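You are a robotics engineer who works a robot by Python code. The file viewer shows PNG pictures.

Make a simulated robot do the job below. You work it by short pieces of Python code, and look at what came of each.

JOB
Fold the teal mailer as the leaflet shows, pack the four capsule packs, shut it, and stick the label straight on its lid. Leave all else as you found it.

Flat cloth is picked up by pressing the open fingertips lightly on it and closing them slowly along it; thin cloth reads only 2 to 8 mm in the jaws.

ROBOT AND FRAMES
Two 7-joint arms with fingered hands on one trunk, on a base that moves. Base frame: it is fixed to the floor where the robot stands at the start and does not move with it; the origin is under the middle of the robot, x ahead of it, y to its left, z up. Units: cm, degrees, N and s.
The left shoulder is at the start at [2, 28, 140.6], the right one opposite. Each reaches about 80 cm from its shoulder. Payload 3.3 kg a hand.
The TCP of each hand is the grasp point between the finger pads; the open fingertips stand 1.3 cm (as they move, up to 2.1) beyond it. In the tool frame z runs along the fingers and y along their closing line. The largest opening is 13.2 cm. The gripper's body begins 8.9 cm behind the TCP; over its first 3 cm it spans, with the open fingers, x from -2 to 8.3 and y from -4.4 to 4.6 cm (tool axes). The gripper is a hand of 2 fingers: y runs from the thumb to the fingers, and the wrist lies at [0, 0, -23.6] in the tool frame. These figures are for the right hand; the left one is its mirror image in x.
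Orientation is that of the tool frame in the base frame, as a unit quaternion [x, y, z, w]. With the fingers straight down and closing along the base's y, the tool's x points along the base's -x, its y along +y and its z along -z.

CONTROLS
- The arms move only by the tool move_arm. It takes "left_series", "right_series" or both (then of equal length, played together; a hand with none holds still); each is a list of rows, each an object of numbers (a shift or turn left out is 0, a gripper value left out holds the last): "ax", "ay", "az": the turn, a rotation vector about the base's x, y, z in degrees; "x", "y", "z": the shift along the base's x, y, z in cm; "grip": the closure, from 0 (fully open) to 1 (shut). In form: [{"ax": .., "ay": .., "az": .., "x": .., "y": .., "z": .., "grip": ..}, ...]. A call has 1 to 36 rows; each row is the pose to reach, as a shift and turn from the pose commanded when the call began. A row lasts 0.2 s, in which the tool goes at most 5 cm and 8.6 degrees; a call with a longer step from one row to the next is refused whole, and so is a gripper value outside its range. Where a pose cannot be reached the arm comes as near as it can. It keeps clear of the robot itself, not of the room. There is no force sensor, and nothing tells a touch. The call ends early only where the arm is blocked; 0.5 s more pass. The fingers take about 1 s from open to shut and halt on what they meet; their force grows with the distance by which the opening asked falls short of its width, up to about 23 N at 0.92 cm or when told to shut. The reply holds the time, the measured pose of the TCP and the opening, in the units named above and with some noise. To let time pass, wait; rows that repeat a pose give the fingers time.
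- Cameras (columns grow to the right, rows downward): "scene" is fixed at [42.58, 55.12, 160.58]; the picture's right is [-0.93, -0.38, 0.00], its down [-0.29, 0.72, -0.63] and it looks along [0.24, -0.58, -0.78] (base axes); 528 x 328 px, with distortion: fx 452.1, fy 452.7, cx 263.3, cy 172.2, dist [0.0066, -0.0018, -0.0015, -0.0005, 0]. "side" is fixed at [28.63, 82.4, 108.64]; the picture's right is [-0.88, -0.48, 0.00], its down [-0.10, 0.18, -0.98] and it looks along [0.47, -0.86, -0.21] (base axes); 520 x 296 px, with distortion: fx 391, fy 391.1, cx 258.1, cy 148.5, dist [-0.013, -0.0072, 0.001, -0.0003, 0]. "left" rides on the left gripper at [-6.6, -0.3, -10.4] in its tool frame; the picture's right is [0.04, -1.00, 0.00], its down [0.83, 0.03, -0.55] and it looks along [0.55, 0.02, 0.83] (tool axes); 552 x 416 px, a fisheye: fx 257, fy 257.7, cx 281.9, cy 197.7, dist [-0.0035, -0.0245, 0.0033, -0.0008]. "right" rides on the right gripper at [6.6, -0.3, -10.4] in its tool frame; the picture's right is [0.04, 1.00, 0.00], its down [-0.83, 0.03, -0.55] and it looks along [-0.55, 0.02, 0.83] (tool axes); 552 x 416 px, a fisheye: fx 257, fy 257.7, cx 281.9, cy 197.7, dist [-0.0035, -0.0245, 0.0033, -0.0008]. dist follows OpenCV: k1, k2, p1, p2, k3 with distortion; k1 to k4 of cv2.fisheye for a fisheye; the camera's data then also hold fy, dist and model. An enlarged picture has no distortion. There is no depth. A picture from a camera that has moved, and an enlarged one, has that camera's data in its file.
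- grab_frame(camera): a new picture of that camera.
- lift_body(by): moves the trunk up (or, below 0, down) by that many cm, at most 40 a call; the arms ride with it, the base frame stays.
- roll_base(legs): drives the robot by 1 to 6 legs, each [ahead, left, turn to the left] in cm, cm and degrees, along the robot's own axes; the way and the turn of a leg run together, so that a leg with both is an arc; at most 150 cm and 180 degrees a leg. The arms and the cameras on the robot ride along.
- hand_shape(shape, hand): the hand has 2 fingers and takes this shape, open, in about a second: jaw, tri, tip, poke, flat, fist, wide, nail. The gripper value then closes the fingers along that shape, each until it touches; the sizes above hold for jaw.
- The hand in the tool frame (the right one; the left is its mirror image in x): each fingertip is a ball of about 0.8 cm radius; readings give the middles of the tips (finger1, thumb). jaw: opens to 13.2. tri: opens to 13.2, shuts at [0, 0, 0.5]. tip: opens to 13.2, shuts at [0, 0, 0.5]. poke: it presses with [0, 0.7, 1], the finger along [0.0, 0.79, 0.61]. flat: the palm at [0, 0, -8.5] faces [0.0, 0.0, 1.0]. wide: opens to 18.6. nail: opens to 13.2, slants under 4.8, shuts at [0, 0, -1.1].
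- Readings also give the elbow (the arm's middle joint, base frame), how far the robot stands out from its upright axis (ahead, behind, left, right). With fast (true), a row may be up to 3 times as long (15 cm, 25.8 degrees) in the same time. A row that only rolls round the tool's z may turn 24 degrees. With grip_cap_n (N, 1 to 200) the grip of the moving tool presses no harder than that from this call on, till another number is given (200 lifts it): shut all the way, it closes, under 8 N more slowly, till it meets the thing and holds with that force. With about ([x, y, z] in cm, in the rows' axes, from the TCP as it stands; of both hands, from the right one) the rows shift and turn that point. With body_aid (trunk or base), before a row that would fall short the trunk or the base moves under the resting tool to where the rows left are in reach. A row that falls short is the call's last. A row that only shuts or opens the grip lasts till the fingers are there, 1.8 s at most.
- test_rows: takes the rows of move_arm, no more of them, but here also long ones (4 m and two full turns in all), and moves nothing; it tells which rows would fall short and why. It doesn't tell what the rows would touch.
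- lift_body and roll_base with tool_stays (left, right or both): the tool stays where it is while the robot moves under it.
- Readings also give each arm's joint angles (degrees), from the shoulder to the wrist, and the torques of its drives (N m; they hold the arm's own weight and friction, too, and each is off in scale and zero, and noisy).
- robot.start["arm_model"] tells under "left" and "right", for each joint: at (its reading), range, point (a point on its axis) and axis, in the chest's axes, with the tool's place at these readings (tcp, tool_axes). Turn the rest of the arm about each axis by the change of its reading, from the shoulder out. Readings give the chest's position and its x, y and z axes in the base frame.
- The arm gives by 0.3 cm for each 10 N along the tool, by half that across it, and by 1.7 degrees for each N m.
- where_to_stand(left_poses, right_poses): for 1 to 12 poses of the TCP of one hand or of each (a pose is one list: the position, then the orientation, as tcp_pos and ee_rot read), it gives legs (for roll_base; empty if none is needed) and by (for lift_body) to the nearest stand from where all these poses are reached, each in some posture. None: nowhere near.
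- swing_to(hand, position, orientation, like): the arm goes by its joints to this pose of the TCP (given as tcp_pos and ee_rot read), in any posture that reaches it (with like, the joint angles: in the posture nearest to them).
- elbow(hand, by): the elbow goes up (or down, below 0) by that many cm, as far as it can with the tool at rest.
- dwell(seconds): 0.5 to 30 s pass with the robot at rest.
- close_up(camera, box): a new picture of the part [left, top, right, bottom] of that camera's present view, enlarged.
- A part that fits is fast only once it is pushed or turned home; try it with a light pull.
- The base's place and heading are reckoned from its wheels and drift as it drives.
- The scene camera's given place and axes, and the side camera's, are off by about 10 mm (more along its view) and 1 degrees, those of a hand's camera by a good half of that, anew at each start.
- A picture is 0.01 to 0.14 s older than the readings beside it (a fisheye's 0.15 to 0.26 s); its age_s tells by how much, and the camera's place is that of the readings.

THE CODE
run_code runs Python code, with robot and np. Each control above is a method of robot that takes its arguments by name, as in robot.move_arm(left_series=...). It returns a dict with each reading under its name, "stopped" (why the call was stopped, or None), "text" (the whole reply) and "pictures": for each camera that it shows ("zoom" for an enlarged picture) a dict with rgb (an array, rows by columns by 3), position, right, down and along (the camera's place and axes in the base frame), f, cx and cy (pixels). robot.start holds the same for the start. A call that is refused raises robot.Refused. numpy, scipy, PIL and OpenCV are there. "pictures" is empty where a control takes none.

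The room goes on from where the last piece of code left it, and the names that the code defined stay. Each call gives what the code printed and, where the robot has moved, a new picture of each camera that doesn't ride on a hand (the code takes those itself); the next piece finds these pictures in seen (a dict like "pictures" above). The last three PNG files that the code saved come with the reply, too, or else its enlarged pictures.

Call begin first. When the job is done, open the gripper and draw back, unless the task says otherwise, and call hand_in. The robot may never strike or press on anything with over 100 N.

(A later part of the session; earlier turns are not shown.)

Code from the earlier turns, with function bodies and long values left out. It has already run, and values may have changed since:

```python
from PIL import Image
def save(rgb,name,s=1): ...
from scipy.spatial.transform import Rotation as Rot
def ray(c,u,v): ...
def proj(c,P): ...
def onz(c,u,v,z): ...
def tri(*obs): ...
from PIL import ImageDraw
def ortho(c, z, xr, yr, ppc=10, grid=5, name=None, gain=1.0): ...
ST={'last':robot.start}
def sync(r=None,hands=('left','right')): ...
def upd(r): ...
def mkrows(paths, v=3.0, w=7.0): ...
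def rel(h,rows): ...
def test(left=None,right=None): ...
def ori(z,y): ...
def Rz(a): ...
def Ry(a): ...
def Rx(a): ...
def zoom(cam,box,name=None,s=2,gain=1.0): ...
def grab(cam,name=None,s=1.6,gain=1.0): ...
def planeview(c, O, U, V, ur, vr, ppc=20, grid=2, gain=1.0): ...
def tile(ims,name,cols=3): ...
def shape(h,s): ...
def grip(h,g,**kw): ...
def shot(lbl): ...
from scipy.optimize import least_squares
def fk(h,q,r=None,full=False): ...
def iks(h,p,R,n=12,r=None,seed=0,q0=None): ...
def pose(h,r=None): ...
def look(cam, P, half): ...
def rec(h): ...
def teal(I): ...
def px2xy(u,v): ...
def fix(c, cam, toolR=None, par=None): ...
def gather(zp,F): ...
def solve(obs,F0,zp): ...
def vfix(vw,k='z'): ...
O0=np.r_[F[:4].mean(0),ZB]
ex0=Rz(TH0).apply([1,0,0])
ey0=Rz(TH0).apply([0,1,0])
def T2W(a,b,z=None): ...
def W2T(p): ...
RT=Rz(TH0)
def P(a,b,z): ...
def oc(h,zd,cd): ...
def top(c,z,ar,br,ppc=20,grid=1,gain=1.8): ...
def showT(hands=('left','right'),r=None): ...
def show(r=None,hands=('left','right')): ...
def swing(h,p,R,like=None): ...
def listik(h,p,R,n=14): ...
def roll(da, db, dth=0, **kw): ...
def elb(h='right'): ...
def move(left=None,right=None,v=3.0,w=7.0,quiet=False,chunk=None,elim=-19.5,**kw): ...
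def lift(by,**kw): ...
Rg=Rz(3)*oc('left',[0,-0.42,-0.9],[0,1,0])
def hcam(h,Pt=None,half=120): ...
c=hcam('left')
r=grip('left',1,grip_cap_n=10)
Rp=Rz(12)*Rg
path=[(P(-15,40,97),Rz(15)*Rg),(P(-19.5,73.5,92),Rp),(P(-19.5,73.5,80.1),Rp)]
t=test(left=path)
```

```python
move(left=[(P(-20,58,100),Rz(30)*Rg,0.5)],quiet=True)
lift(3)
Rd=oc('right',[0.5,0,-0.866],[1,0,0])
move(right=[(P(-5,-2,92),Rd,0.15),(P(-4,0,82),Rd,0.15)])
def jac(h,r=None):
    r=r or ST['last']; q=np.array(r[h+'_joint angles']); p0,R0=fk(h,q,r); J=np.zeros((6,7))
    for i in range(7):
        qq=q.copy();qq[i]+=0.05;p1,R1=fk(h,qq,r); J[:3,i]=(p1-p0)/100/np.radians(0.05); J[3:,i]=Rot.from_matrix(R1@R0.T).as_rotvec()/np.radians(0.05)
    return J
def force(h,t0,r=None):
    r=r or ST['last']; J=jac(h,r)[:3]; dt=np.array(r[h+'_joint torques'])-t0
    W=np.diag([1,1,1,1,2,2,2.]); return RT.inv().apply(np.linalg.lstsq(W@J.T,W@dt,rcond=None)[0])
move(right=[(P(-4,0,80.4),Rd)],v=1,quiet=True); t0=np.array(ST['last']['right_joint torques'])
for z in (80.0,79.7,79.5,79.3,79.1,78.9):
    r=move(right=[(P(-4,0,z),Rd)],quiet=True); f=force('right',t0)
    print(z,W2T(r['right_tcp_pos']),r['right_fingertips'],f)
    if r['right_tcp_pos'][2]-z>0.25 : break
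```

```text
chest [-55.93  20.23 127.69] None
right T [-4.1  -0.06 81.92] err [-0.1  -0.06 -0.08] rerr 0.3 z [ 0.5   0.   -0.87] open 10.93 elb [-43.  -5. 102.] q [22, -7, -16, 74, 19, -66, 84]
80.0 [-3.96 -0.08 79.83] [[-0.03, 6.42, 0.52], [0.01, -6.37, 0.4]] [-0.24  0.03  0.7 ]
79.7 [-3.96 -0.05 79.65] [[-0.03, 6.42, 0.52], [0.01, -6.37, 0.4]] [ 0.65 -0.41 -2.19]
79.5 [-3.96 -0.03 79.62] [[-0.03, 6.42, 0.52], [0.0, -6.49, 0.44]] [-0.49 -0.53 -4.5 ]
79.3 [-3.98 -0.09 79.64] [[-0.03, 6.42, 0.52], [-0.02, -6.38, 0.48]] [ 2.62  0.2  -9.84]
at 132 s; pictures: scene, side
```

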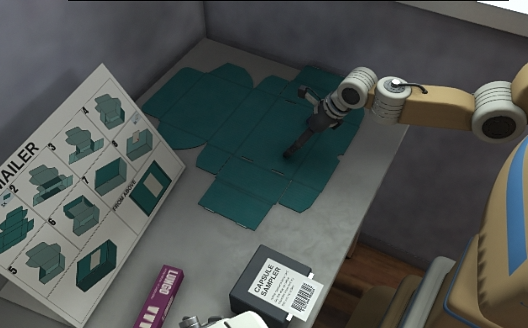

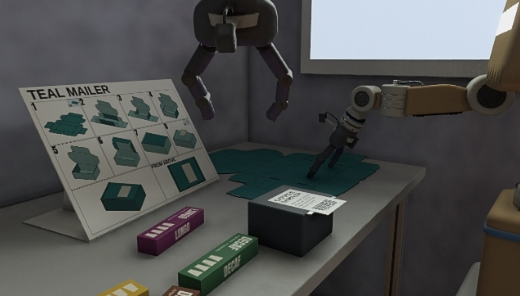

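```python
for a,b in ((-8,1.2),(-14,2.2),(-21.2,2.8)):
    r=move(right=[(P(a,b,79.35),Rd)],v=1.2); print(force('right',t0))
move(right=[(P(-21.2,2.8,83),Rd),(P(-20,2,92),oc('right',[0.7,0,-0.7],[1,0,0]))])
c=hcam('right',P(-17,3,78),170); top(c,78.3,(-36,4),(-30,36),16,2).save('a.png')
```

```text
right T [-7.75  0.9  79.76] err [ 0.25 -0.3   0.41] rerr 0.7 z [ 0.51 -0.   -0.86] open 10.49 elb [-46.  -4. 100.] q [15, -7, -20, 80, 23, -64, 83]
[-5.68  1.9  -9.67]
right T [-13.81   2.12  79.58] err [ 0.19 -0.08  0.23] rerr 0.6 z [ 0.51  0.   -0.86] open 11.15 elb [-51.  -6.  99.] q [6, -2, -30, 93, 32, -67, 84]
[-8.03 -1.   -6.08]
right T [-20.91   2.59  79.54] err [ 0.29 -0.21  0.19] rerr 0.7 z [ 0.51  0.01 -0.86] open 11.16 elb [-55. -10.  99.] q [-2, 6, -44, 106, 49, -68, 81]
[-10.03  -2.18  -6.32]
right T [-20.24   1.98  89.87] err [ 0.06 -0.22  0.12] rerr 0.4 z [ 0.66 -0.   -0.75] open 11.19 elb [-34. -20. 114.] q [64, 26, -129, 125, 70, -90, 142]
Traceback (most recent call last):
  File "code29", line 4, in <module>
    move(right=[(P(-21.2,2.8,83),Rd),(P(-20,2,92),oc('right',[0.7,0,-0.7],[1,0,0]))])
    ~~~~^^^^^^^^^^^^^^^^^^^^^^^^^^^^^^^^^^^^^^^^^^^^^^^^^^^^^^^^^^^^^^^^^^^^^^^^^^^^^
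  File "code24", line 29, in move
    show(r,hs); raise RuntimeError('right elbow near the wall')
                ^^^^^^^^^^^^^^^^^^^^^^^^^^^^^^^^^^^^^^^^^^^^^^^
RuntimeError: right elbow near the wall
at 138 s; pictures: scene, side
```

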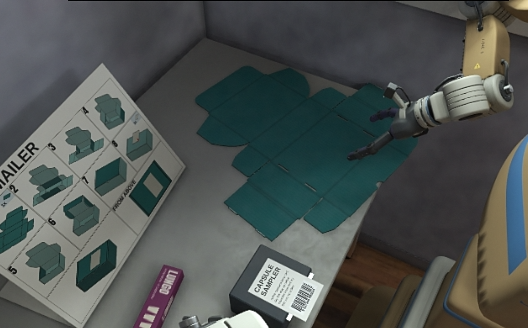

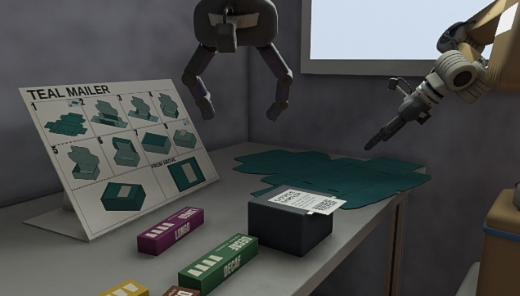

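```python
roll(-3,4,0,tool_stays='right'); show()
roll(1,0,-18,tool_stays='right'); show()
c=hcam('right',P(-17,3,78),170); top(c,78.3,(-36,4),(-30,36),16,2).save('a.png')
```

```text
chest [-58.84  24.14 127.62] head -3.6000000000000005 None
left T [-22.81  61.99 102.98] err [0. 0. 0.] rerr 0.0 z [ 0.23 -0.35 -0.91] open 6.53 elb [-48.  80. 127.] q [65, 85, -54, 117, -78, 12, -19]
right T [-20.24   2.01  89.78] err [0. 0. 0.] rerr 0.0 z [ 0.66 -0.   -0.75] open 11.19 elb [-51. -15. 102.] q [16, 27, -63, 122, 66, -78, 87]
chest [-57.9   23.77 127.71] head -21.8 None
left T [-11.9   48.58 102.97] err [0. 0. 0.] rerr 0.0 z [ 0.11 -0.4  -0.91] open 6.53 elb [-31.  74. 127.] q [65, 85, -54, 117, -78, 12, -19]
right T [-20.12   2.09  89.86] err [0. 0. 0.] rerr 0.0 z [ 0.66 -0.   -0.75] open 11.19 elb [-60.  -3.  99.] q [8, -1, -40, 108, 32, -73, 76]
at 144 s; pictures: scene, side, a.png
```

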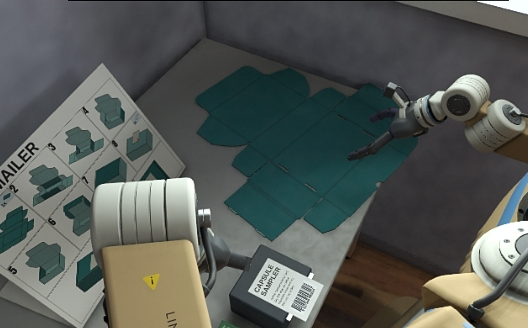

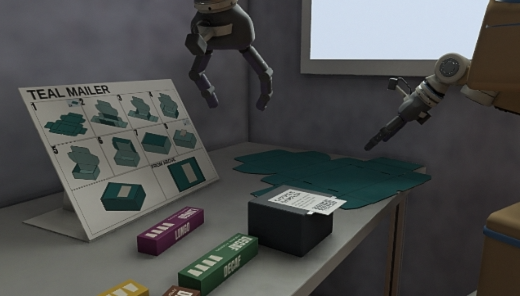

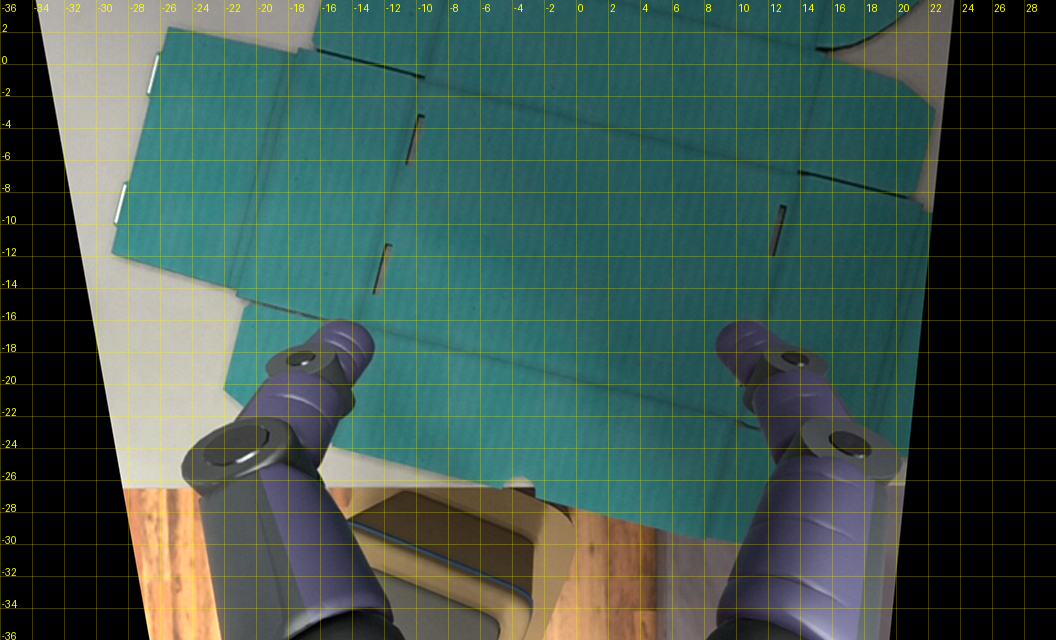

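```python
ZM=78.2  # mid-plane of the base panel
BX=dict(a=-11.6,b=-0.2,th=-14.0,z=ZM,F=0,K=0,FL=0,FR=0,KL=0,KR=0,L=0,T=0,WL=0,WR=0,SL=0,SR=0,IL=0,IR=0,pitch=0,roll=0)
def frames(B):
    # each panel: (origin, u = away from its hinge, v = along the hinge, n = inner face normal), in table coordinates
    R=(Rz(B['th'])*Ry(B.get('pitch',0))*Rx(B.get('roll',0))).as_matrix(); o=np.array([B['a'],B['b'],B['z']]); A,Bv,Z=R.T
    def fold(o,u,v,n,ang):
        c,s=np.cos(np.radians(ang)),np.sin(np.radians(ang)); return (o,c*u+s*n,v,c*n-s*u)
    f={'base':(o,A,Bv,Z)}
    f['F']=fold(o-7.95*A,-A,Bv,Z,B['F']); f['K']=fold(o+7.95*A,A,Bv,Z,B['K'])
    for w in 'FK':
        oo,u,v,n=f[w]
        f[w+'L']=fold(oo+12.15*v,v,u,n,B[w+'L']); f[w+'R']=fold(oo-12.15*v,-v,u,n,B[w+'R'])
    oo,u,v,n=f['K']; f['L']=fold(oo+7.85*u,u,v,n,B['L'])
    oo,u,v,n=f['L']; f['T']=fold(oo+15.4*u,u,v,n,B['T'])
    f['WL']=fold(oo+11.25*v,v,u,n,B['WL']); f['WR']=fold(oo-11.25*v,-v,u,n,B['WR'])
    for s,sg in (('L',1),('R',-1)):
        f['S'+s]=fold(o+sg*12.45*Bv,sg*Bv,A,Z,B['S'+s]); oo,u,v,n=f['S'+s]
        f['P'+s]=fold(oo+7.9*u,u,v,n,B['I'+s]/2); oo,u,v,n=f['P'+s]
        f['I'+s]=fold(oo+0.65*u,u,v,n,B['I'+s]/2)
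    return f
EAR=[(0,0.3),(7.0,0.3),(7.5,0.7),(7.5,6.0),(5,7.3),(0,7.55)]
WING=[(0,0.1),(1.2,0.3),(3,1.3),(4.7,3.1),(6.85,6.6),(6.85,12.4),(0,14.7)]
POLY={'base':[(-7.95,-12.45),(7.95,-12.45),(7.95,12.45),(-7.95,12.45)],'F':[(0,-12.15),(7.8,-12.15),(7.8,-1),(6.8,0),(7.8,1),(7.8,12.15),(0,12.15)],'K':[(0,-12.15),(7.85,-12.15),(7.85,12.15),(0,12.15)],
 'L':[(0,-11.25),(15.4,-11.25),(15.4,11.25),(0,11.25)],'T':[(0,-10.8),(5.3,-10.8),(6.7,-10.2),(7.25,-8.8),(7.25,8.8),(6.7,10.2),(5.3,10.8),(0,10.8)]}
for s in 'LR':
    POLY['F'+s]=EAR;POLY['K'+s]=EAR;POLY['W'+s]=WING
    POLY['S'+s]=[(0,-8),(7.9,-8),(7.9,8),(0,8)];POLY['P'+s]=[(0,-7.6),(0.65,-7.6),(0.65,7.6),(0,7.6)];POLY['I'+s]=[(0,-7.6),(7.65,-7.35),(7.65,7.35),(0,7.6)]
def TW(q):
    q=np.atleast_2d(q); return np.c_[O0[:2]+q[:,:1]*ex0[:2]+q[:,1:2]*ey0[:2],q[:,2]]
def pp(name,u,v,n=0,B=None):
    o,U,V,N=frames(B or BX)[name]; return o+u*U+v*V+n*N
def overlay(c,B=None,name=None,s=2,gain=1.6,only=None,pts=None):
    B=B or BX; f=frames(B)
    I=Image.fromarray(np.clip(c['rgb']*float(gain),0,255).astype(np.uint8)); I=I.resize((int(I.width*s),int(I.height*s)),Image.LANCZOS); d=ImageDraw.Draw(I,'RGBA')
    def line(Q,col):
        Q=np.array(Q); Q=np.vstack([np.linspace(Q[i],Q[(i+1)%len(Q)],8) for i in range(len(Q))]); W=TW(Q)
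        uv=(proj(c,W)+.5)*s-.5; ok=(W-np.array(c['position']))@np.array(c['along'])>1
        for i in range(len(uv)-1):
            if ok[i] and ok[i+1]: d.line([tuple(uv[i]),tuple(uv[i+1])],fill=col,width=1)
    for k,pl in POLY.items():
        if only is not None and k not in only: continue
        o,U,V,N=f[k]; line([o+u*U+v*V for u,v in pl],(255,255,0,170))
    if only is None or 'base' in only:
        o,U,V,N=f['base']
        for sb in (1,-1):
            for sa in (1,-1): line([o+sa*u*U+sb*v*V+0.15*N for u,v in [(2.6,11.57),(5.8,11.57),(5.8,12.03),(2.6,12.03)]],(255,80,80,200))
    if pts is not None:
        for uv in (proj(c,TW(pts))+.5)*s-.5: d.ellipse([uv[0]-3,uv[1]-3,uv[0]+3,uv[1]+3],outline=(255,0,255,255))
    if name: I.save(name)
    return I
def fit(obs,keys,B=None,setit=True):
    # obs: (camera, pixel u, pixel v, panel, u, v, n)
    B=dict(B or BX)
    def f(x):
        B.update(zip(keys,x)); res=[]
        for c,pu,pv,k,u,v,n in obs:
            o,d=ray(c,pu,pv); q=TW(pp(k,u,v,n,B))[0]-o; res+=list(q-d*(q@d))
        return np.array(res)
    o=least_squares(f,[B[k] for k in keys]); f(o.x)
    print({k:round(float(B[k]),2) for k in keys},'res',np.linalg.norm(o.fun.reshape(-1,3),axis=1))
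    if setit: BX.update(B)
    return B
def pose_from_slots(ptsT):
    # ptsT: table (a,b) of the slot middles, in the order back-left, front-left, back-right, front-right (None if hidden)
    M=np.array([(4.2,11.8),(-4.2,11.8),(4.2,-11.8),(-4.2,-11.8)]); idx=[i for i,p in enumerate(ptsT) if p is not None]
    Q=np.array([ptsT[i] for i in idx],float); M=M[idx]
    m,q=M-M.mean(0),Q-Q.mean(0); th=np.arctan2((m[:,0]*q[:,1]-m[:,1]*q[:,0]).sum(),(m*q).sum())
    Rm=np.array([[np.cos(th),-np.sin(th)],[np.sin(th),np.cos(th)]]); t=Q.mean(0)-Rm@M.mean(0)
    BX.update(a=t[0],b=t[1],th=np.degrees(th)); print('box',t,np.degrees(th),'res',np.linalg.norm(M@Rm.T+t-Q,axis=1))
pose_from_slots([(-4.7,10.2),(-12.8,12.2),(-10.4,-12.7),None])
overlay(c,name='a.png')
cs=fix(zoom('scene',[180,50,440,260]),'scene'); overlay(cs,name='b.png')
```

```text
box [-11.61  -0.24] -14.026045649294606 res [0.03 0.03 0.01]
at 144 s; pictures: a.png, b.png
```

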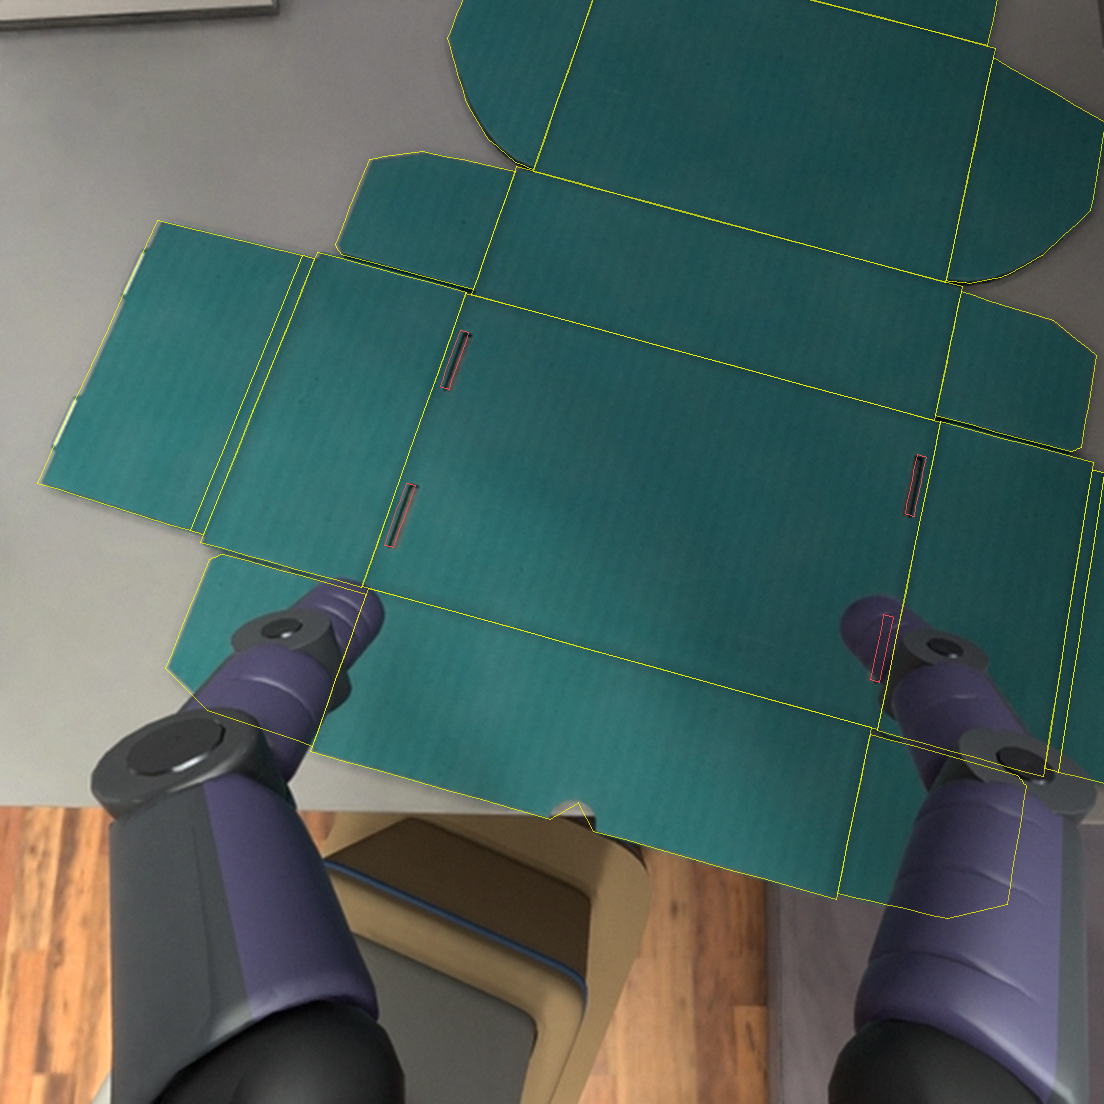

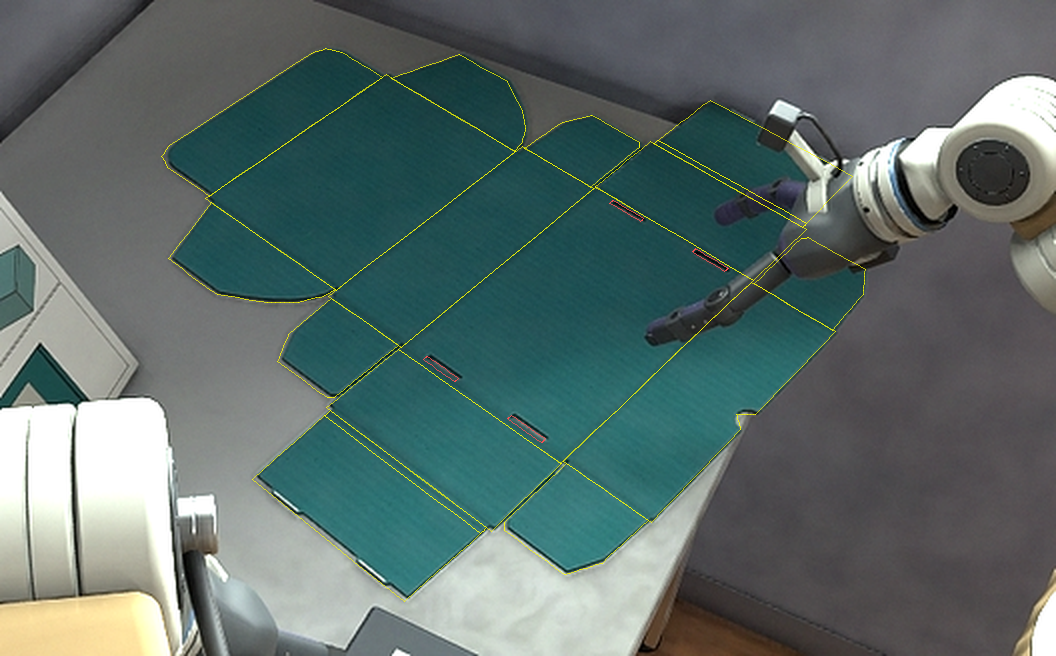

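```python
def zdir(tilt,az): # tilt from straight down, azimuth in the table frame
    t,a=np.radians(tilt),np.radians(az); return np.array([np.sin(t)*np.cos(a),np.sin(t)*np.sin(a),-np.cos(t)])
def ot(h,tilt,az,rollz=0):
    # camera on top (far side) for rollz=0
    R=oc(h,zdir(tilt,az),zdir(tilt+90,az)); return R*Rz(rollz)
def ballpose(Rt,q): # TCP pose that puts the (middle of the) fingertip balls at table point q
    return P(*q)-Rt.apply([0,0,0.48])
def touch(h,R,a,b,z0,fz=5,zmin=78.4,step=0.15):
    move(**{h:[(ballpose(R,(a,b,z0)),R)]},v=1.5,quiet=True); t0=np.array(ST['last'][h+'_joint torques']); z=z0
    while z>zmin:
        z-=step; r=move(**{h:[(ballpose(R,(a,b,z)),R)]},quiet=True); f=force(h,t0)
        zm=r[h+'_tcp_pos'][2]+R.apply([0,0,0.48])[2]
        print('  %.2f meas %.2f'%(z,zm),f)
        if -f[2]>fz: break
    return z,t0
R1=ot('right',55,-14); q=pp('base',0,0)
move(right=[(ballpose(R1,(q[0],q[1],84)),R1,0.15)])
z,t0=touch('right',R1,q[0],q[1],79.8)
R2=ot('right',55,0)
move(right=[(ballpose(R2,(-18,3,z)),R2)],v=0.8,w=2); print(force('right',t0))
move(right=[(ballpose(R2,(-18,3,83)),R2),(ballpose(R2,(-16,3,90)),R2)])
c=hcam('right',P(-17,3,78),170); top(c,78.3,(-36,4),(-30,36),16,2).save('a.png')
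```

```text
right T [-11.96  -0.09  84.16] err [ 0.03  0.06 -0.12] rerr 0.2 z [ 0.8  -0.2  -0.57] open 11.19 elb [-57.  -1. 100.] q [14, -7, -42, 76, 33, -37, 94]
  79.65 meas 79.56 [ 1.99  0.12 -0.95]
  79.50 meas 79.35 [ 0.   -0.19 -0.5 ]
  79.35 meas 79.29 [ 1.69  0.2  -0.96]
  79.20 meas 79.25 [ 0.82 -0.19 -2.72]
  79.05 meas 79.24 [ 3.32  0.2  -5.53]
right T [-18.31   2.89  79.38] err [ 0.08 -0.11  0.05] rerr 0.3 z [ 0.82 -0.   -0.57] open 11.26 elb [-63.  -6.  99.] q [7, 7, -50, 83, 19, -31, 104]
[-12.32  -1.68   1.48]
right T [-16.44   2.83  90.3 ] err [-0.04 -0.17  0.02] rerr 0.2 z [ 0.82 -0.   -0.57] open 11.17 elb [-61.  -7.  99.] q [11, 7, -48, 103, 22, -53, 97]
at 153 s; pictures: scene, side, a.png
```

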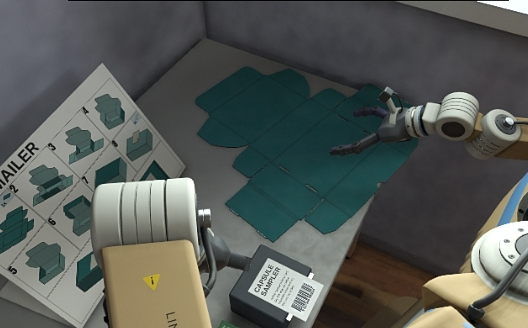

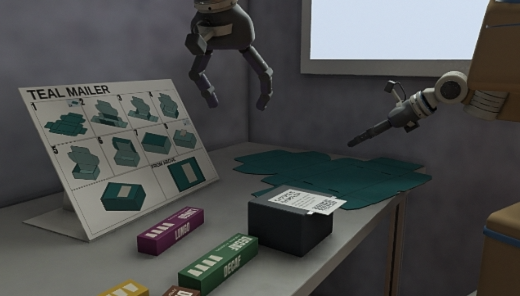

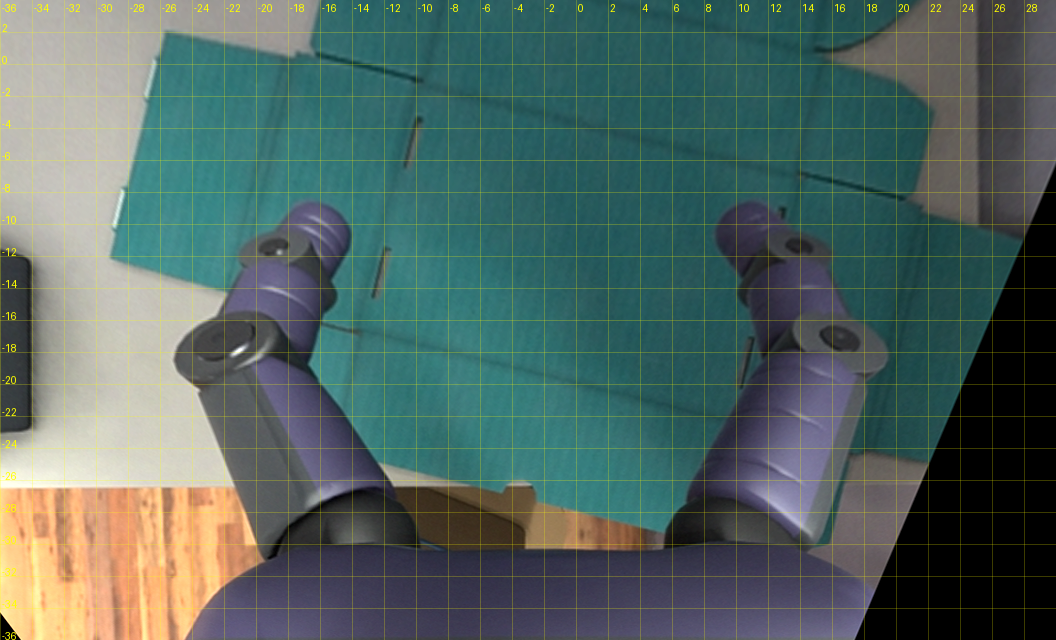

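```python
pose_from_slots([(-4.9,10.3),(-13.0,12.25),(-10.4,-12.7),(-18.6,-10.6)])
roll(0,0,-8,tool_stays='right'); lift(-4,tool_stays='right')
RLh=ot('left',45,-80,180); qh=pp('base',3.5,8.5); print(qh)
ss=listik('left',ballpose(RLh,(qh[0],qh[1],79)),RLh); print()
RLh0=ot('left',45,-80,0)
ss=listik('left',ballpose(RLh0,(qh[0],qh[1],79)),RLh0)
show()
```

```text
box [-11.72  -0.19] -13.647844763405399 res [0.04 0.03 0.06 0.06]
chest [-57.81  23.79 127.79] head -29.599999999999998 None
chest [-57.79  23.7  123.76] None
[-6.32  7.25 78.2 ]
   [ 28  -1   7  61 -52 -48 -96] [-29.  39.  99.] 22
   [ 37  17 -34  63 -46 -23 -62] [-23.  45. 102.] 38
   [ 38  19 -38  64 -45 -21 -59] [-23.  45. 103.] 39
   [ 41  21 -46  64 -42 -18 -53] [-21.  45. 104.] 42
   [ 44  24 -55  66 -38 -14 -47] [-20.  46. 105.] 46
   [ 46  25 -59  66 -37 -13 -44] [-20.  46. 105.] 47
   [ 50  27 -70  67 -32  -9 -37] [-19.  46. 107.] 50
   [  74   24 -123   70   -3   -1   -2] [-15.  43. 114.] 24
   [  76   23 -126   70   -1   -1    0] [-15.  43. 115.] 21
   [ 81 -20 137  62  50 -31  76] [-23.  27. 117.] 3
   [ 81 -20 138  62  50 -31  76] [-23.  27. 117.] 3
   [ 83 -17 144  62  49 -27  71] [-22.  28. 118.] 3

   [ 30   6  -8  61 -52 -38  98] [-27.  42. 100.] 29
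   [ 31   7 -10  61 -52 -37  99] [-26.  42. 100.] 30
   [ 28 -19  34  66 -36 -66  46] [-33.  33. 100.] 4
   [ 40  21 -43  64 -43 -19 125] [-22.  45. 103.] 41
   [ 53  27 -75  67 -29  -8 147] [-18.  46. 108.] 25
   [  81   19 -141   70    8   -1 -169] [-15.  40. 117.] 3
   [  81   19 -141   70    9   -1 -169] [-15.  40. 117.] 3
   [  81   19 -141   70    9   -1 -169] [-15.  40. 117.] 3
   [  81   19 -141   70    9   -1 -169] [-15.  40. 117.] 3
   [  81   18 -143   70   10   -1 -167] [-15.  40. 117.] 4
   [  82   17 -144   70   11   -2 -166] [-15.  40. 117.] 3
left T [-8.9  42.12 99.04] err [0. 0. 0.] rerr 0.0 z [ 0.05 -0.41 -0.91] open 6.53 elb [-24.  70. 122.] q [49, 84, -34, 117, -81, 11, -19]
right T [-16.33   2.98  90.34] err [0. 0. 0.] rerr 0.0 z [ 0.82  0.   -0.57] open 11.17 elb [-61.  -5.  96.] q [17, 0, -48, 101, 13, -59, 98]
at 156 s; pictures: scene, side
```

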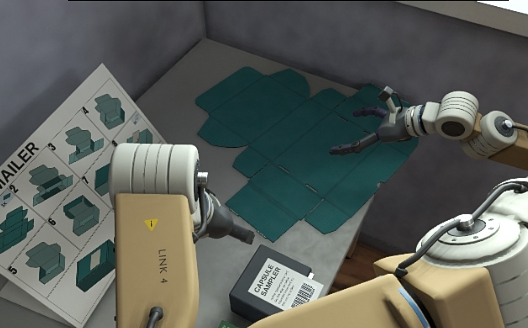

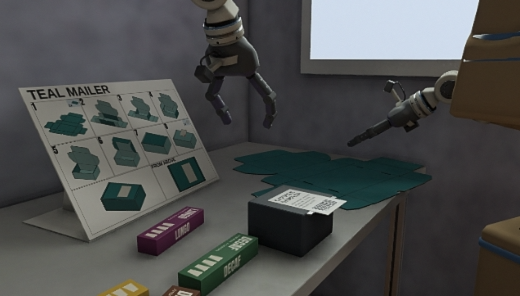

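```python
Rr=ot('right',62,-14)
def wallpt(k,ang,u,v,n=-0.95):
    B=dict(BX);B[k]=ang; return pp(k,u,v,n,B)
s0=wallpt('F',0,11,-10); print(s0)
move(right=[(ballpose(Rr,(-24,-4,86)),Rr,1),(ballpose(Rr,(s0[0],s0[1],82)),Rr,1),(ballpose(Rr,(s0[0],s0[1],75.8)),Rr,1)])
swing('left',ballpose(RLh0,(-6,20,93)),RLh0,[40,30,-43,80,-43,-19,125])
move(left=[(ballpose(RLh0,(qh[0],qh[1],83)),RLh0,0.7)])
zL,tL=touch('left',RLh0,qh[0],qh[1],79.8,fz=6)
s1=wallpt('F',0,6.2,-10); print(s1)
move(right=[(ballpose(Rr,(s1[0],s1[1],75.8)),Rr,1)],v=1.5)
overlay(hcam('right'),name='a.png',s=1.6); overlay(hcam('left'),name='b.png',s=1.6)
```

```text
[-32.5   -5.43  77.25]
right T [-32.93  -5.12  75.79] err [-0.02  0.21 -0.24] rerr 0.4 z [ 0.85 -0.22 -0.47] open 1.66 elb [-76.  -8.  96.] q [-6, 22, -59, 98, 39, -20, 104]
left T [-6.14 20.23 93.33] err [-0.08 -0.1  -0.01] rerr 0.3 z [ 0.12 -0.7  -0.7 ] open 6.53 elb [-20.  58. 108.] q [37, 47, -28, 103, -68, -15, 154]
left T [-6.4   7.58 83.25] err [-0.02  0.   -0.09] rerr 0.2 z [ 0.12 -0.7  -0.71] open 3.73 elb [-21.  46. 104.] q [40, 24, -41, 74, -49, -23, 132]
  79.65 meas 79.66 [-0.98  0.86  0.91]
  79.50 meas 79.58 [-0.46  0.39  0.31]
  79.35 meas 79.41 [-0.99  1.67  0.42]
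  79.20 meas 79.40 [-1.21  1.38 -1.79]
  79.05 meas 79.16 [-0.73 -0.1  -3.8 ]
  78.90 meas 79.15 [-0.2  -1.77 -7.26]
[-27.84  -6.57  77.25]
right T [-28.16  -6.69  75.89] err [ 0.08 -0.23 -0.14] rerr 0.4 z [ 0.85 -0.22 -0.47] open 0.0 elb [-72.  -8.  95.] q [1, 18, -57, 92, 34, -23, 108]
at 172 s; pictures: scene, side, a.png, b.png
```

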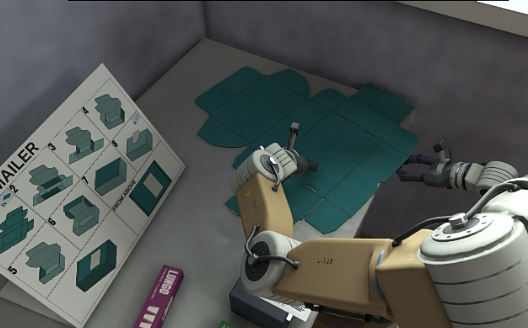

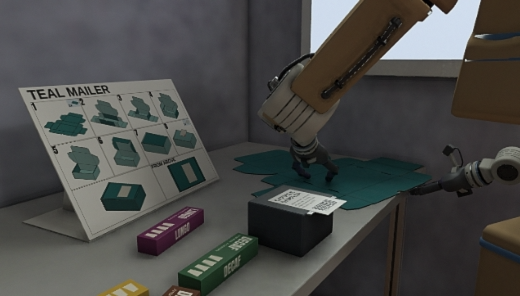

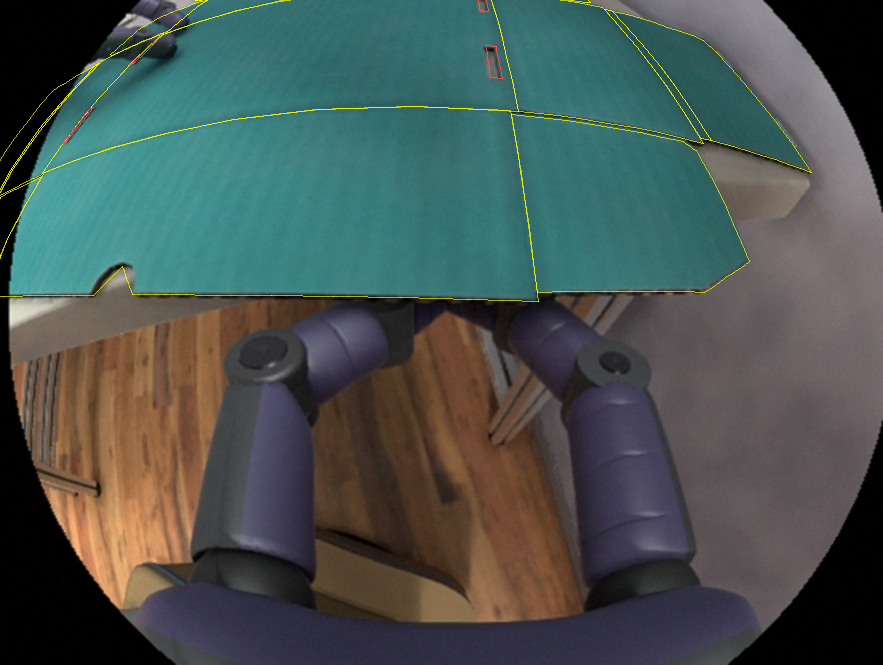

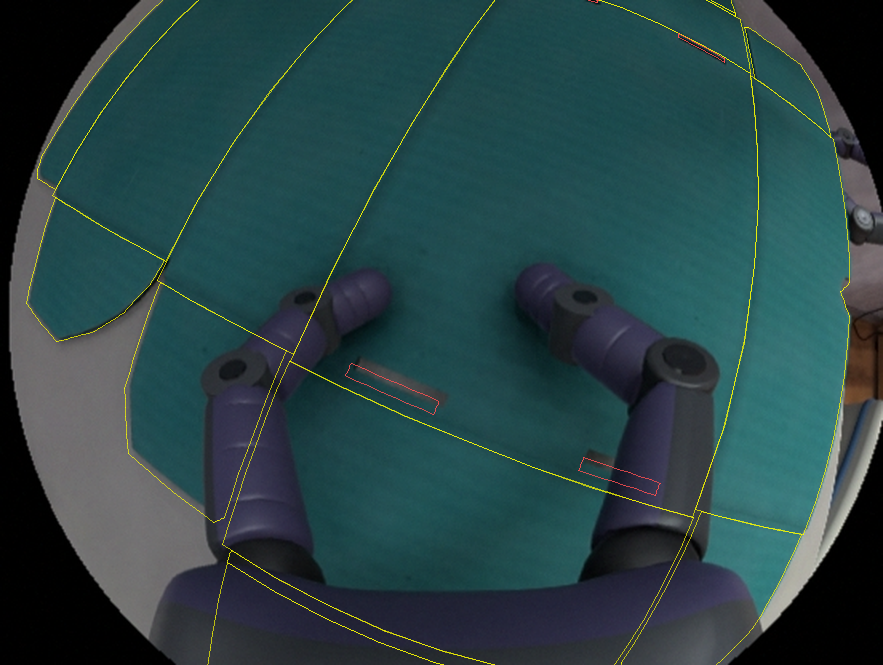

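```python
def arc(h,k,angs,u,v,Rf,n=-0.95,g=None):
    out=[]
    for a in angs:
        R=Rf(a) if callable(Rf) else Rf
        out.append((ballpose(R,wallpt(k,a,u(a) if callable(u) else u,v,n)),R,g))
    return out
move(right=arc('right','F',[0,10,20,30,40,50],6.2,-9.5,Rr),v=1.5)
BX['F']=50
c1=fix(zoom('scene',[250,90,440,260]),'scene'); 
move(right=arc('right','F',[40,30,20,10,0],6.2,-9.5,Rr),v=1.5)
robot.dwell(seconds=1)
c2=fix(zoom('scene',[250,90,440,260]),'scene'); 
tile([overlay(c1,s=1.4),overlay(c2,dict(BX,F=0),s=1.4)],'a.png',2)
overlay(hcam('right'),dict(BX,F=0),name='b.png',s=1.6)
```

```text
right T [-26.87  -6.41  82.5 ] err [-0.18 -0.08 -0.06] rerr 0.1 z [ 0.86 -0.21 -0.47] open 0.0 elb [-72.  -9.  96.] q [2, 19, -56, 106, 36, -36, 101]
right T [-28.19  -6.02  77.46] err [-0.06 -0.04 -0.02] rerr 0.1 z [ 0.86 -0.21 -0.47] open 0.0 elb [-72.  -8.  95.] q [0, 18, -57, 95, 35, -25, 105]
at 177 s; pictures: scene, side, a.png, b.png
```

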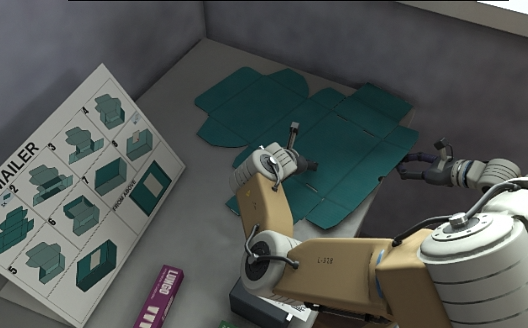

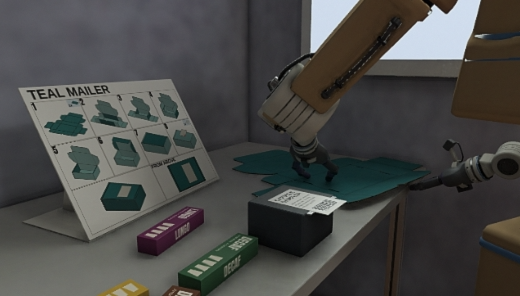

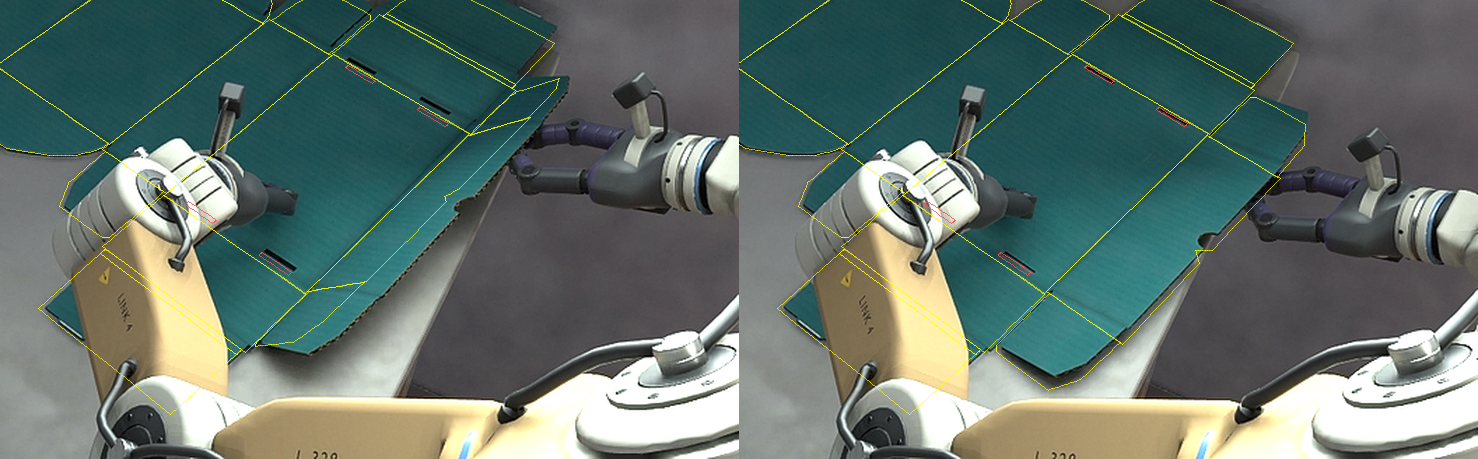

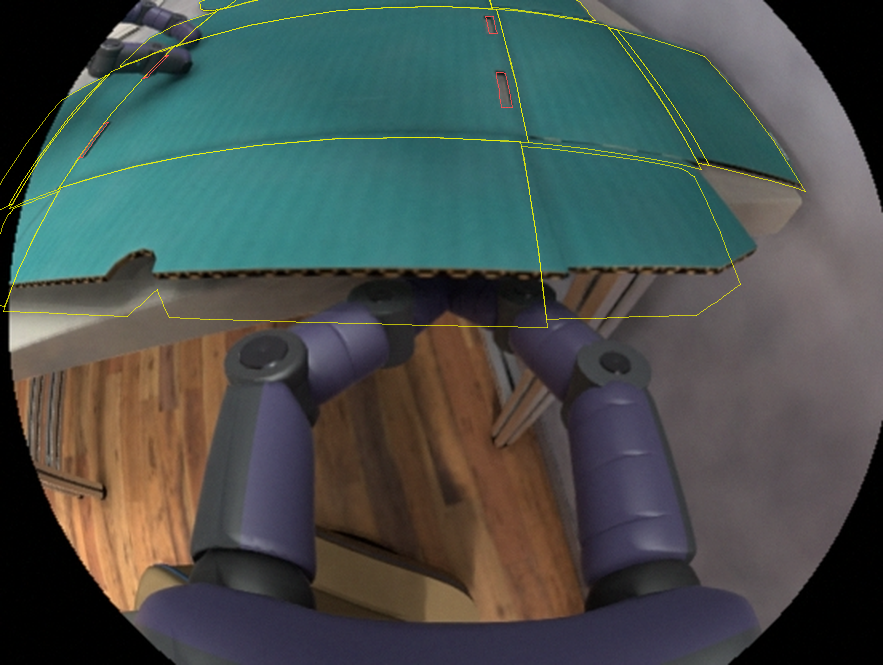

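```python
Rf=lambda a: ot('right',62-max(0,a-40)*0.15,-14)
path=arc('right','F',[10,20,30],6.2,-9.5,Rf)+arc('right','F',[40],6.0,-6,Rf)+arc('right','F',[50],6.0,-3,Rf)+arc('right','F',[60,70,80,90,100,110,120],6.0,-1,Rf)
move(right=path,v=1.5)
c1=fix(zoom('scene',[250,90,440,260]),'scene'); h1=hcam('left')
path=arc('right','F',[110,100,90,80,70,60,50,40,30],6.2,-1,Rf)
move(right=path,v=1.5); robot.dwell(seconds=1)
c2=fix(zoom('scene',[250,90,440,260]),'scene'); 
tile([overlay(c1,dict(BX,F=120),s=1.4),overlay(c2,dict(BX,F=60),s=1.4)],'a.png',2)
overlay(hcam('right'),dict(BX,F=60),name='b.png',s=1.6)
```

```text
right T [-18.05   0.31  84.13] err [-0.12  0.02 -0.05] rerr 0.4 z [ 0.74 -0.18 -0.65] open 0.0 elb [-61.  -1.  96.] q [14, -5, -53, 91, 40, -55, 86]
right T [-25.74   2.06  80.5 ] err [ 0.04 -0.14 -0.2 ] rerr 0.3 z [ 0.86 -0.21 -0.47] open 0.0 elb [-69.  -2.  95.] q [0, 5, -64, 95, 48, -29, 91]
at 186 s; pictures: scene, side, a.png, b.png
```

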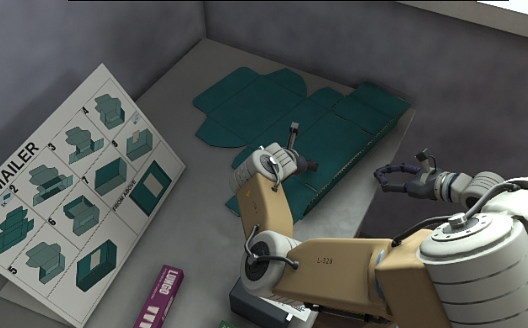

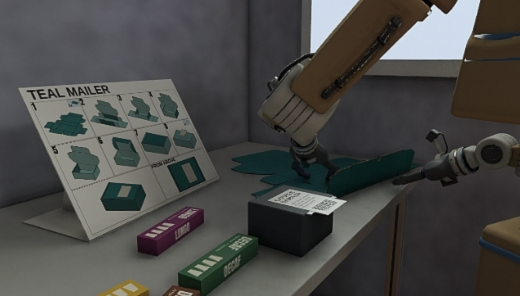

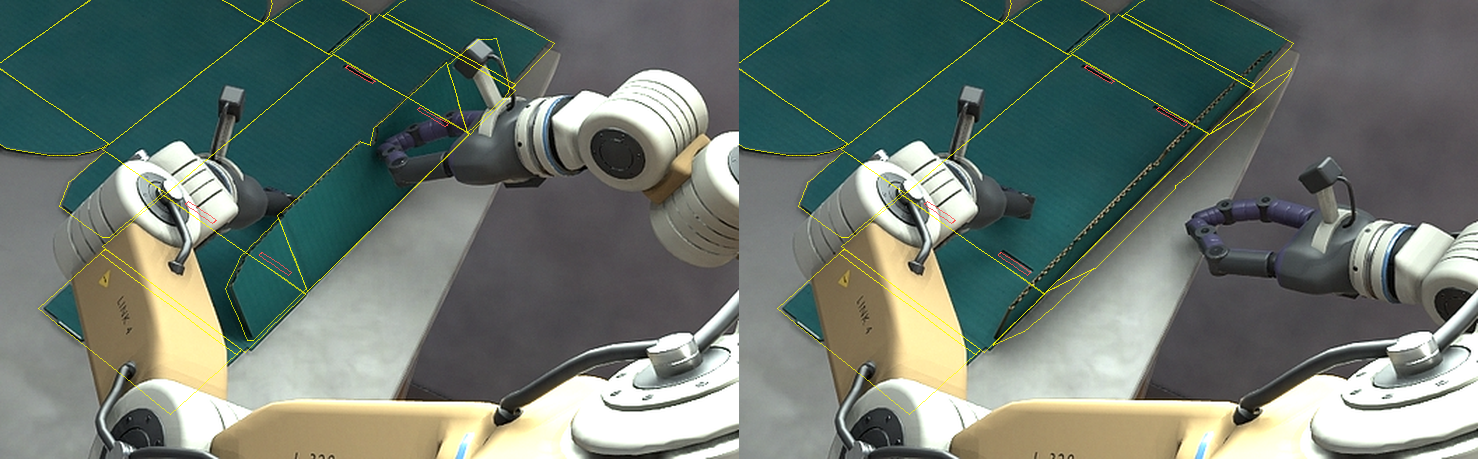

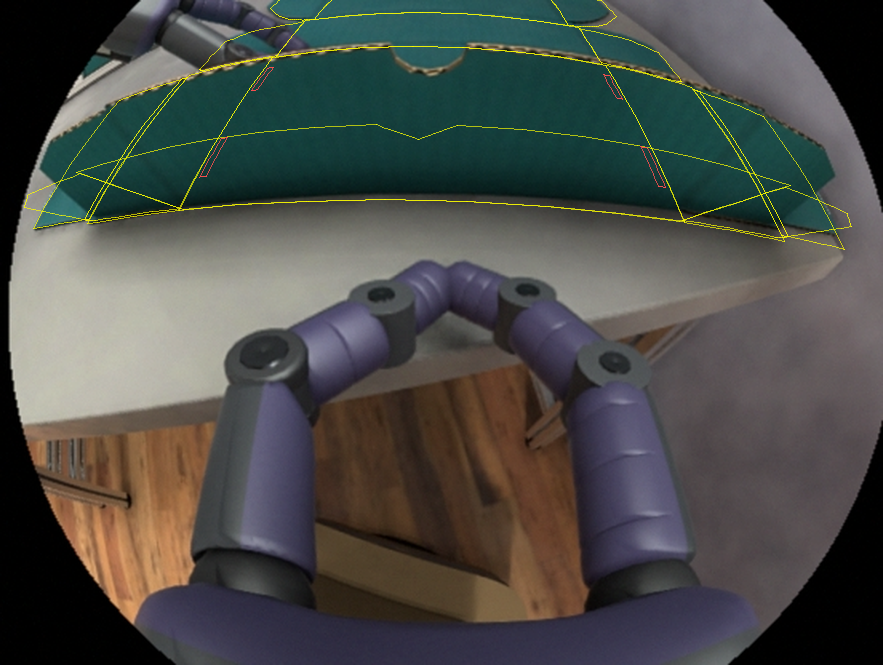

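```python
def pk(c,u,v,s=1.6): return (c,(u+.5)/s-.5,(v+.5)/s-.5)
c=hcam('right')
fit([pk(c,390,46)+('F',7.8,1,0),pk(c,467,46)+('F',7.8,-1,0)],['F'])
robot.dwell(seconds=20)
c=hcam('right'); overlay(c,name='a.png',s=1.6)
```

```text
{'F': 81.71} res [0.05 0.21]
at 207 s; pictures: scene, side, a.png
```

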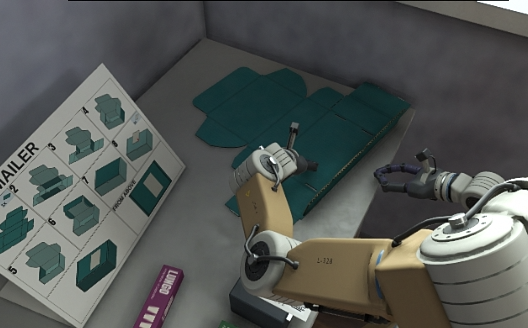

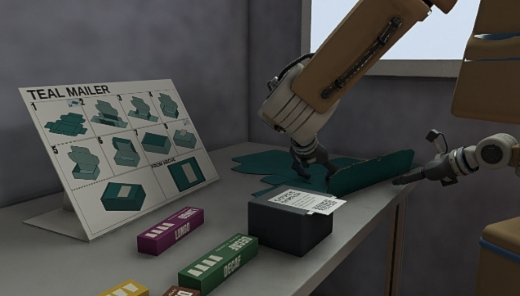

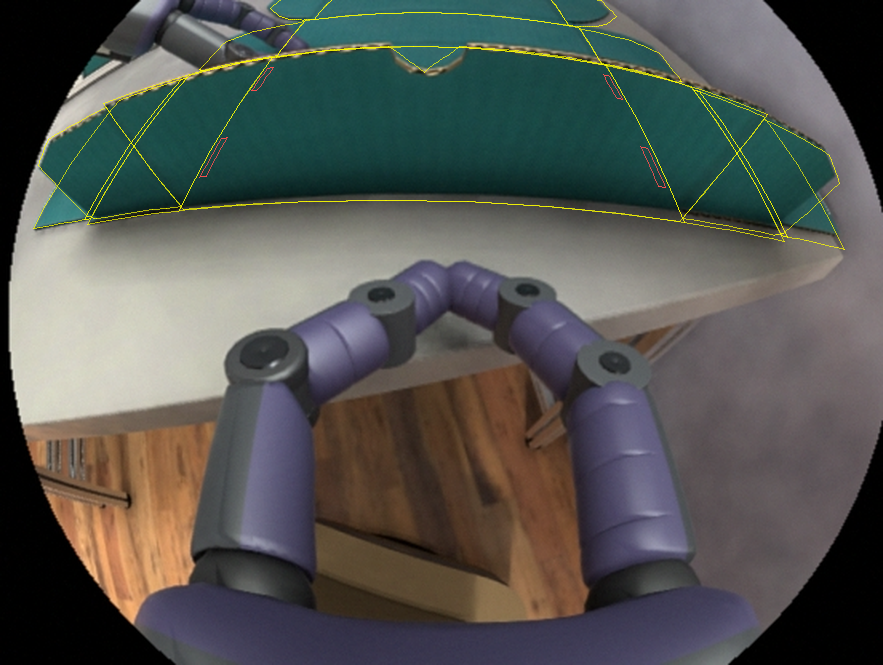

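```python
move(right=arc('right','F',[50,70,80,90,100,110,120,126],6.0,-1,Rf),v=1.5,quiet=True)
move(right=arc('right','F',[115,100,85,70,50],6.0,-1,Rf),v=2,quiet=True)
BX['F']=88
move(left=[(ballpose(RLh0,(qh[0],qh[1],82)),RLh0),(ballpose(RLh0,(qh[0],qh[1]+4,91)),RLh0)],quiet=True)
c=hcam('right'); overlay(c,name='a.png',s=1.6)
move(right=[(ballpose(Rr,(-30,-8,88)),Rr)])
RLp=ot('left',40,-90+BX['th'])
q=pp('F',4.5,7); print(q)
up=-RT.inv().apply(RLp.apply([0,0,1]))
test(left=[(ballpose(RLp,q+up*9),RLp,0.7),(ballpose(RLp,q),RLp,0.7),(ballpose(ot('left',40,-90),(-31.3,9,q[2])),ot('left',40,-90),0.7)])
```

```text
right T [-30.12  -8.13  87.87] err [ 0.29 -0.23 -0.36] rerr 0.2 z [ 0.86 -0.21 -0.47] open 0.0 elb [-75. -12.  97.] q [0, 27, -57, 123, 43, -44, 94]
[-17.95   8.53  82.7 ]
every row is in reach
left fingertips at the last pose, as now bent (base frame): [[41.2, -8.1, 82.7], [35.6, -7.4, 82.8]]
at 215 s; pictures: scene, side, a.png
```

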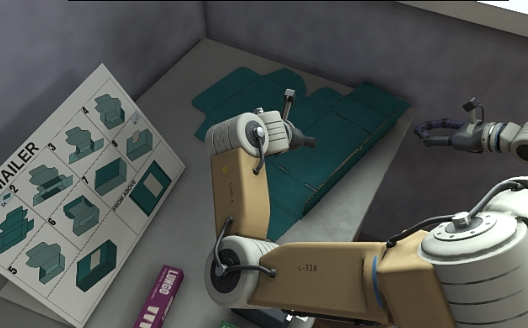

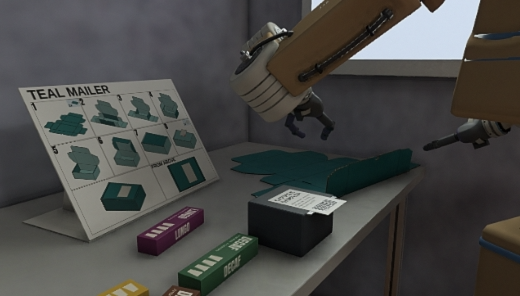

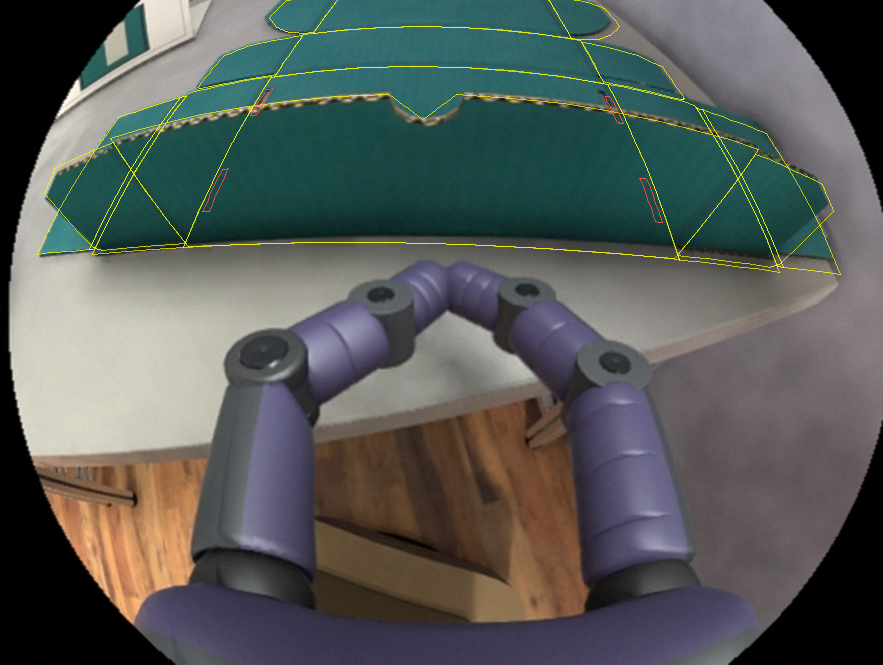

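```python
move(right=[(ballpose(Rr,(-30,-10,92)),Rr)],quiet=True) if False else None
move(right=[(ballpose(ot('right',62,-25),(-22,-13,92)),ot('right',62,-25))])
move(left=[(ballpose(RLp,q+np.array([0,0,8])),RLp,0.7)]); move(left=[(ballpose(RLp,q),RLp,0.7)],v=1.5)
r=grip('left',1,grip_cap_n=15); print(r['left_opening'],r['left_fingertips'])
RLq=ot('left',40,-88)
move(left=[(ballpose(RLq,(-28,9.5,q[2]+0.1)),RLq)],v=0.8,w=2)
c=hcam('right'); top(c,78.3,(-36,4),(-30,36),16,2).save('a.png')
```

```text
right T [-22.28 -13.02  91.96] err [ 0.1  -0.2  -0.27] rerr 0.2 z [ 0.8  -0.37 -0.47] open 0.0 elb [-65.  -9.  96.] q [14, 12, -52, 111, 53, -55, 85]
left T [-18.01   8.73  90.99] err [-0.13 -0.09 -0.07] rerr 0.3 z [-0.15 -0.62 -0.77] open 4.08 elb [-17.  46. 108.] q [52, 28, -49, 97, -73, -17, 151]
left T [-17.78   8.63  83.23] err [ 0.1  -0.2   0.17] rerr 0.2 z [-0.15 -0.63 -0.77] open 4.08 elb [-20.  47. 105.] q [44, 27, -52, 86, -61, -18, 135]
0.09 [[-0.02, 0.71, 0.34], [0.0, -0.71, 0.35]]
left T [-27.97   9.86  83.19] err [0.04 0.06 0.03] rerr 0.2 z [ 0.02 -0.64 -0.77] open 0.09 elb [-25.  50. 100.] q [28, 27, -56, 115, -53, -48, 155]
at 226 s; pictures: scene, side, a.png
```

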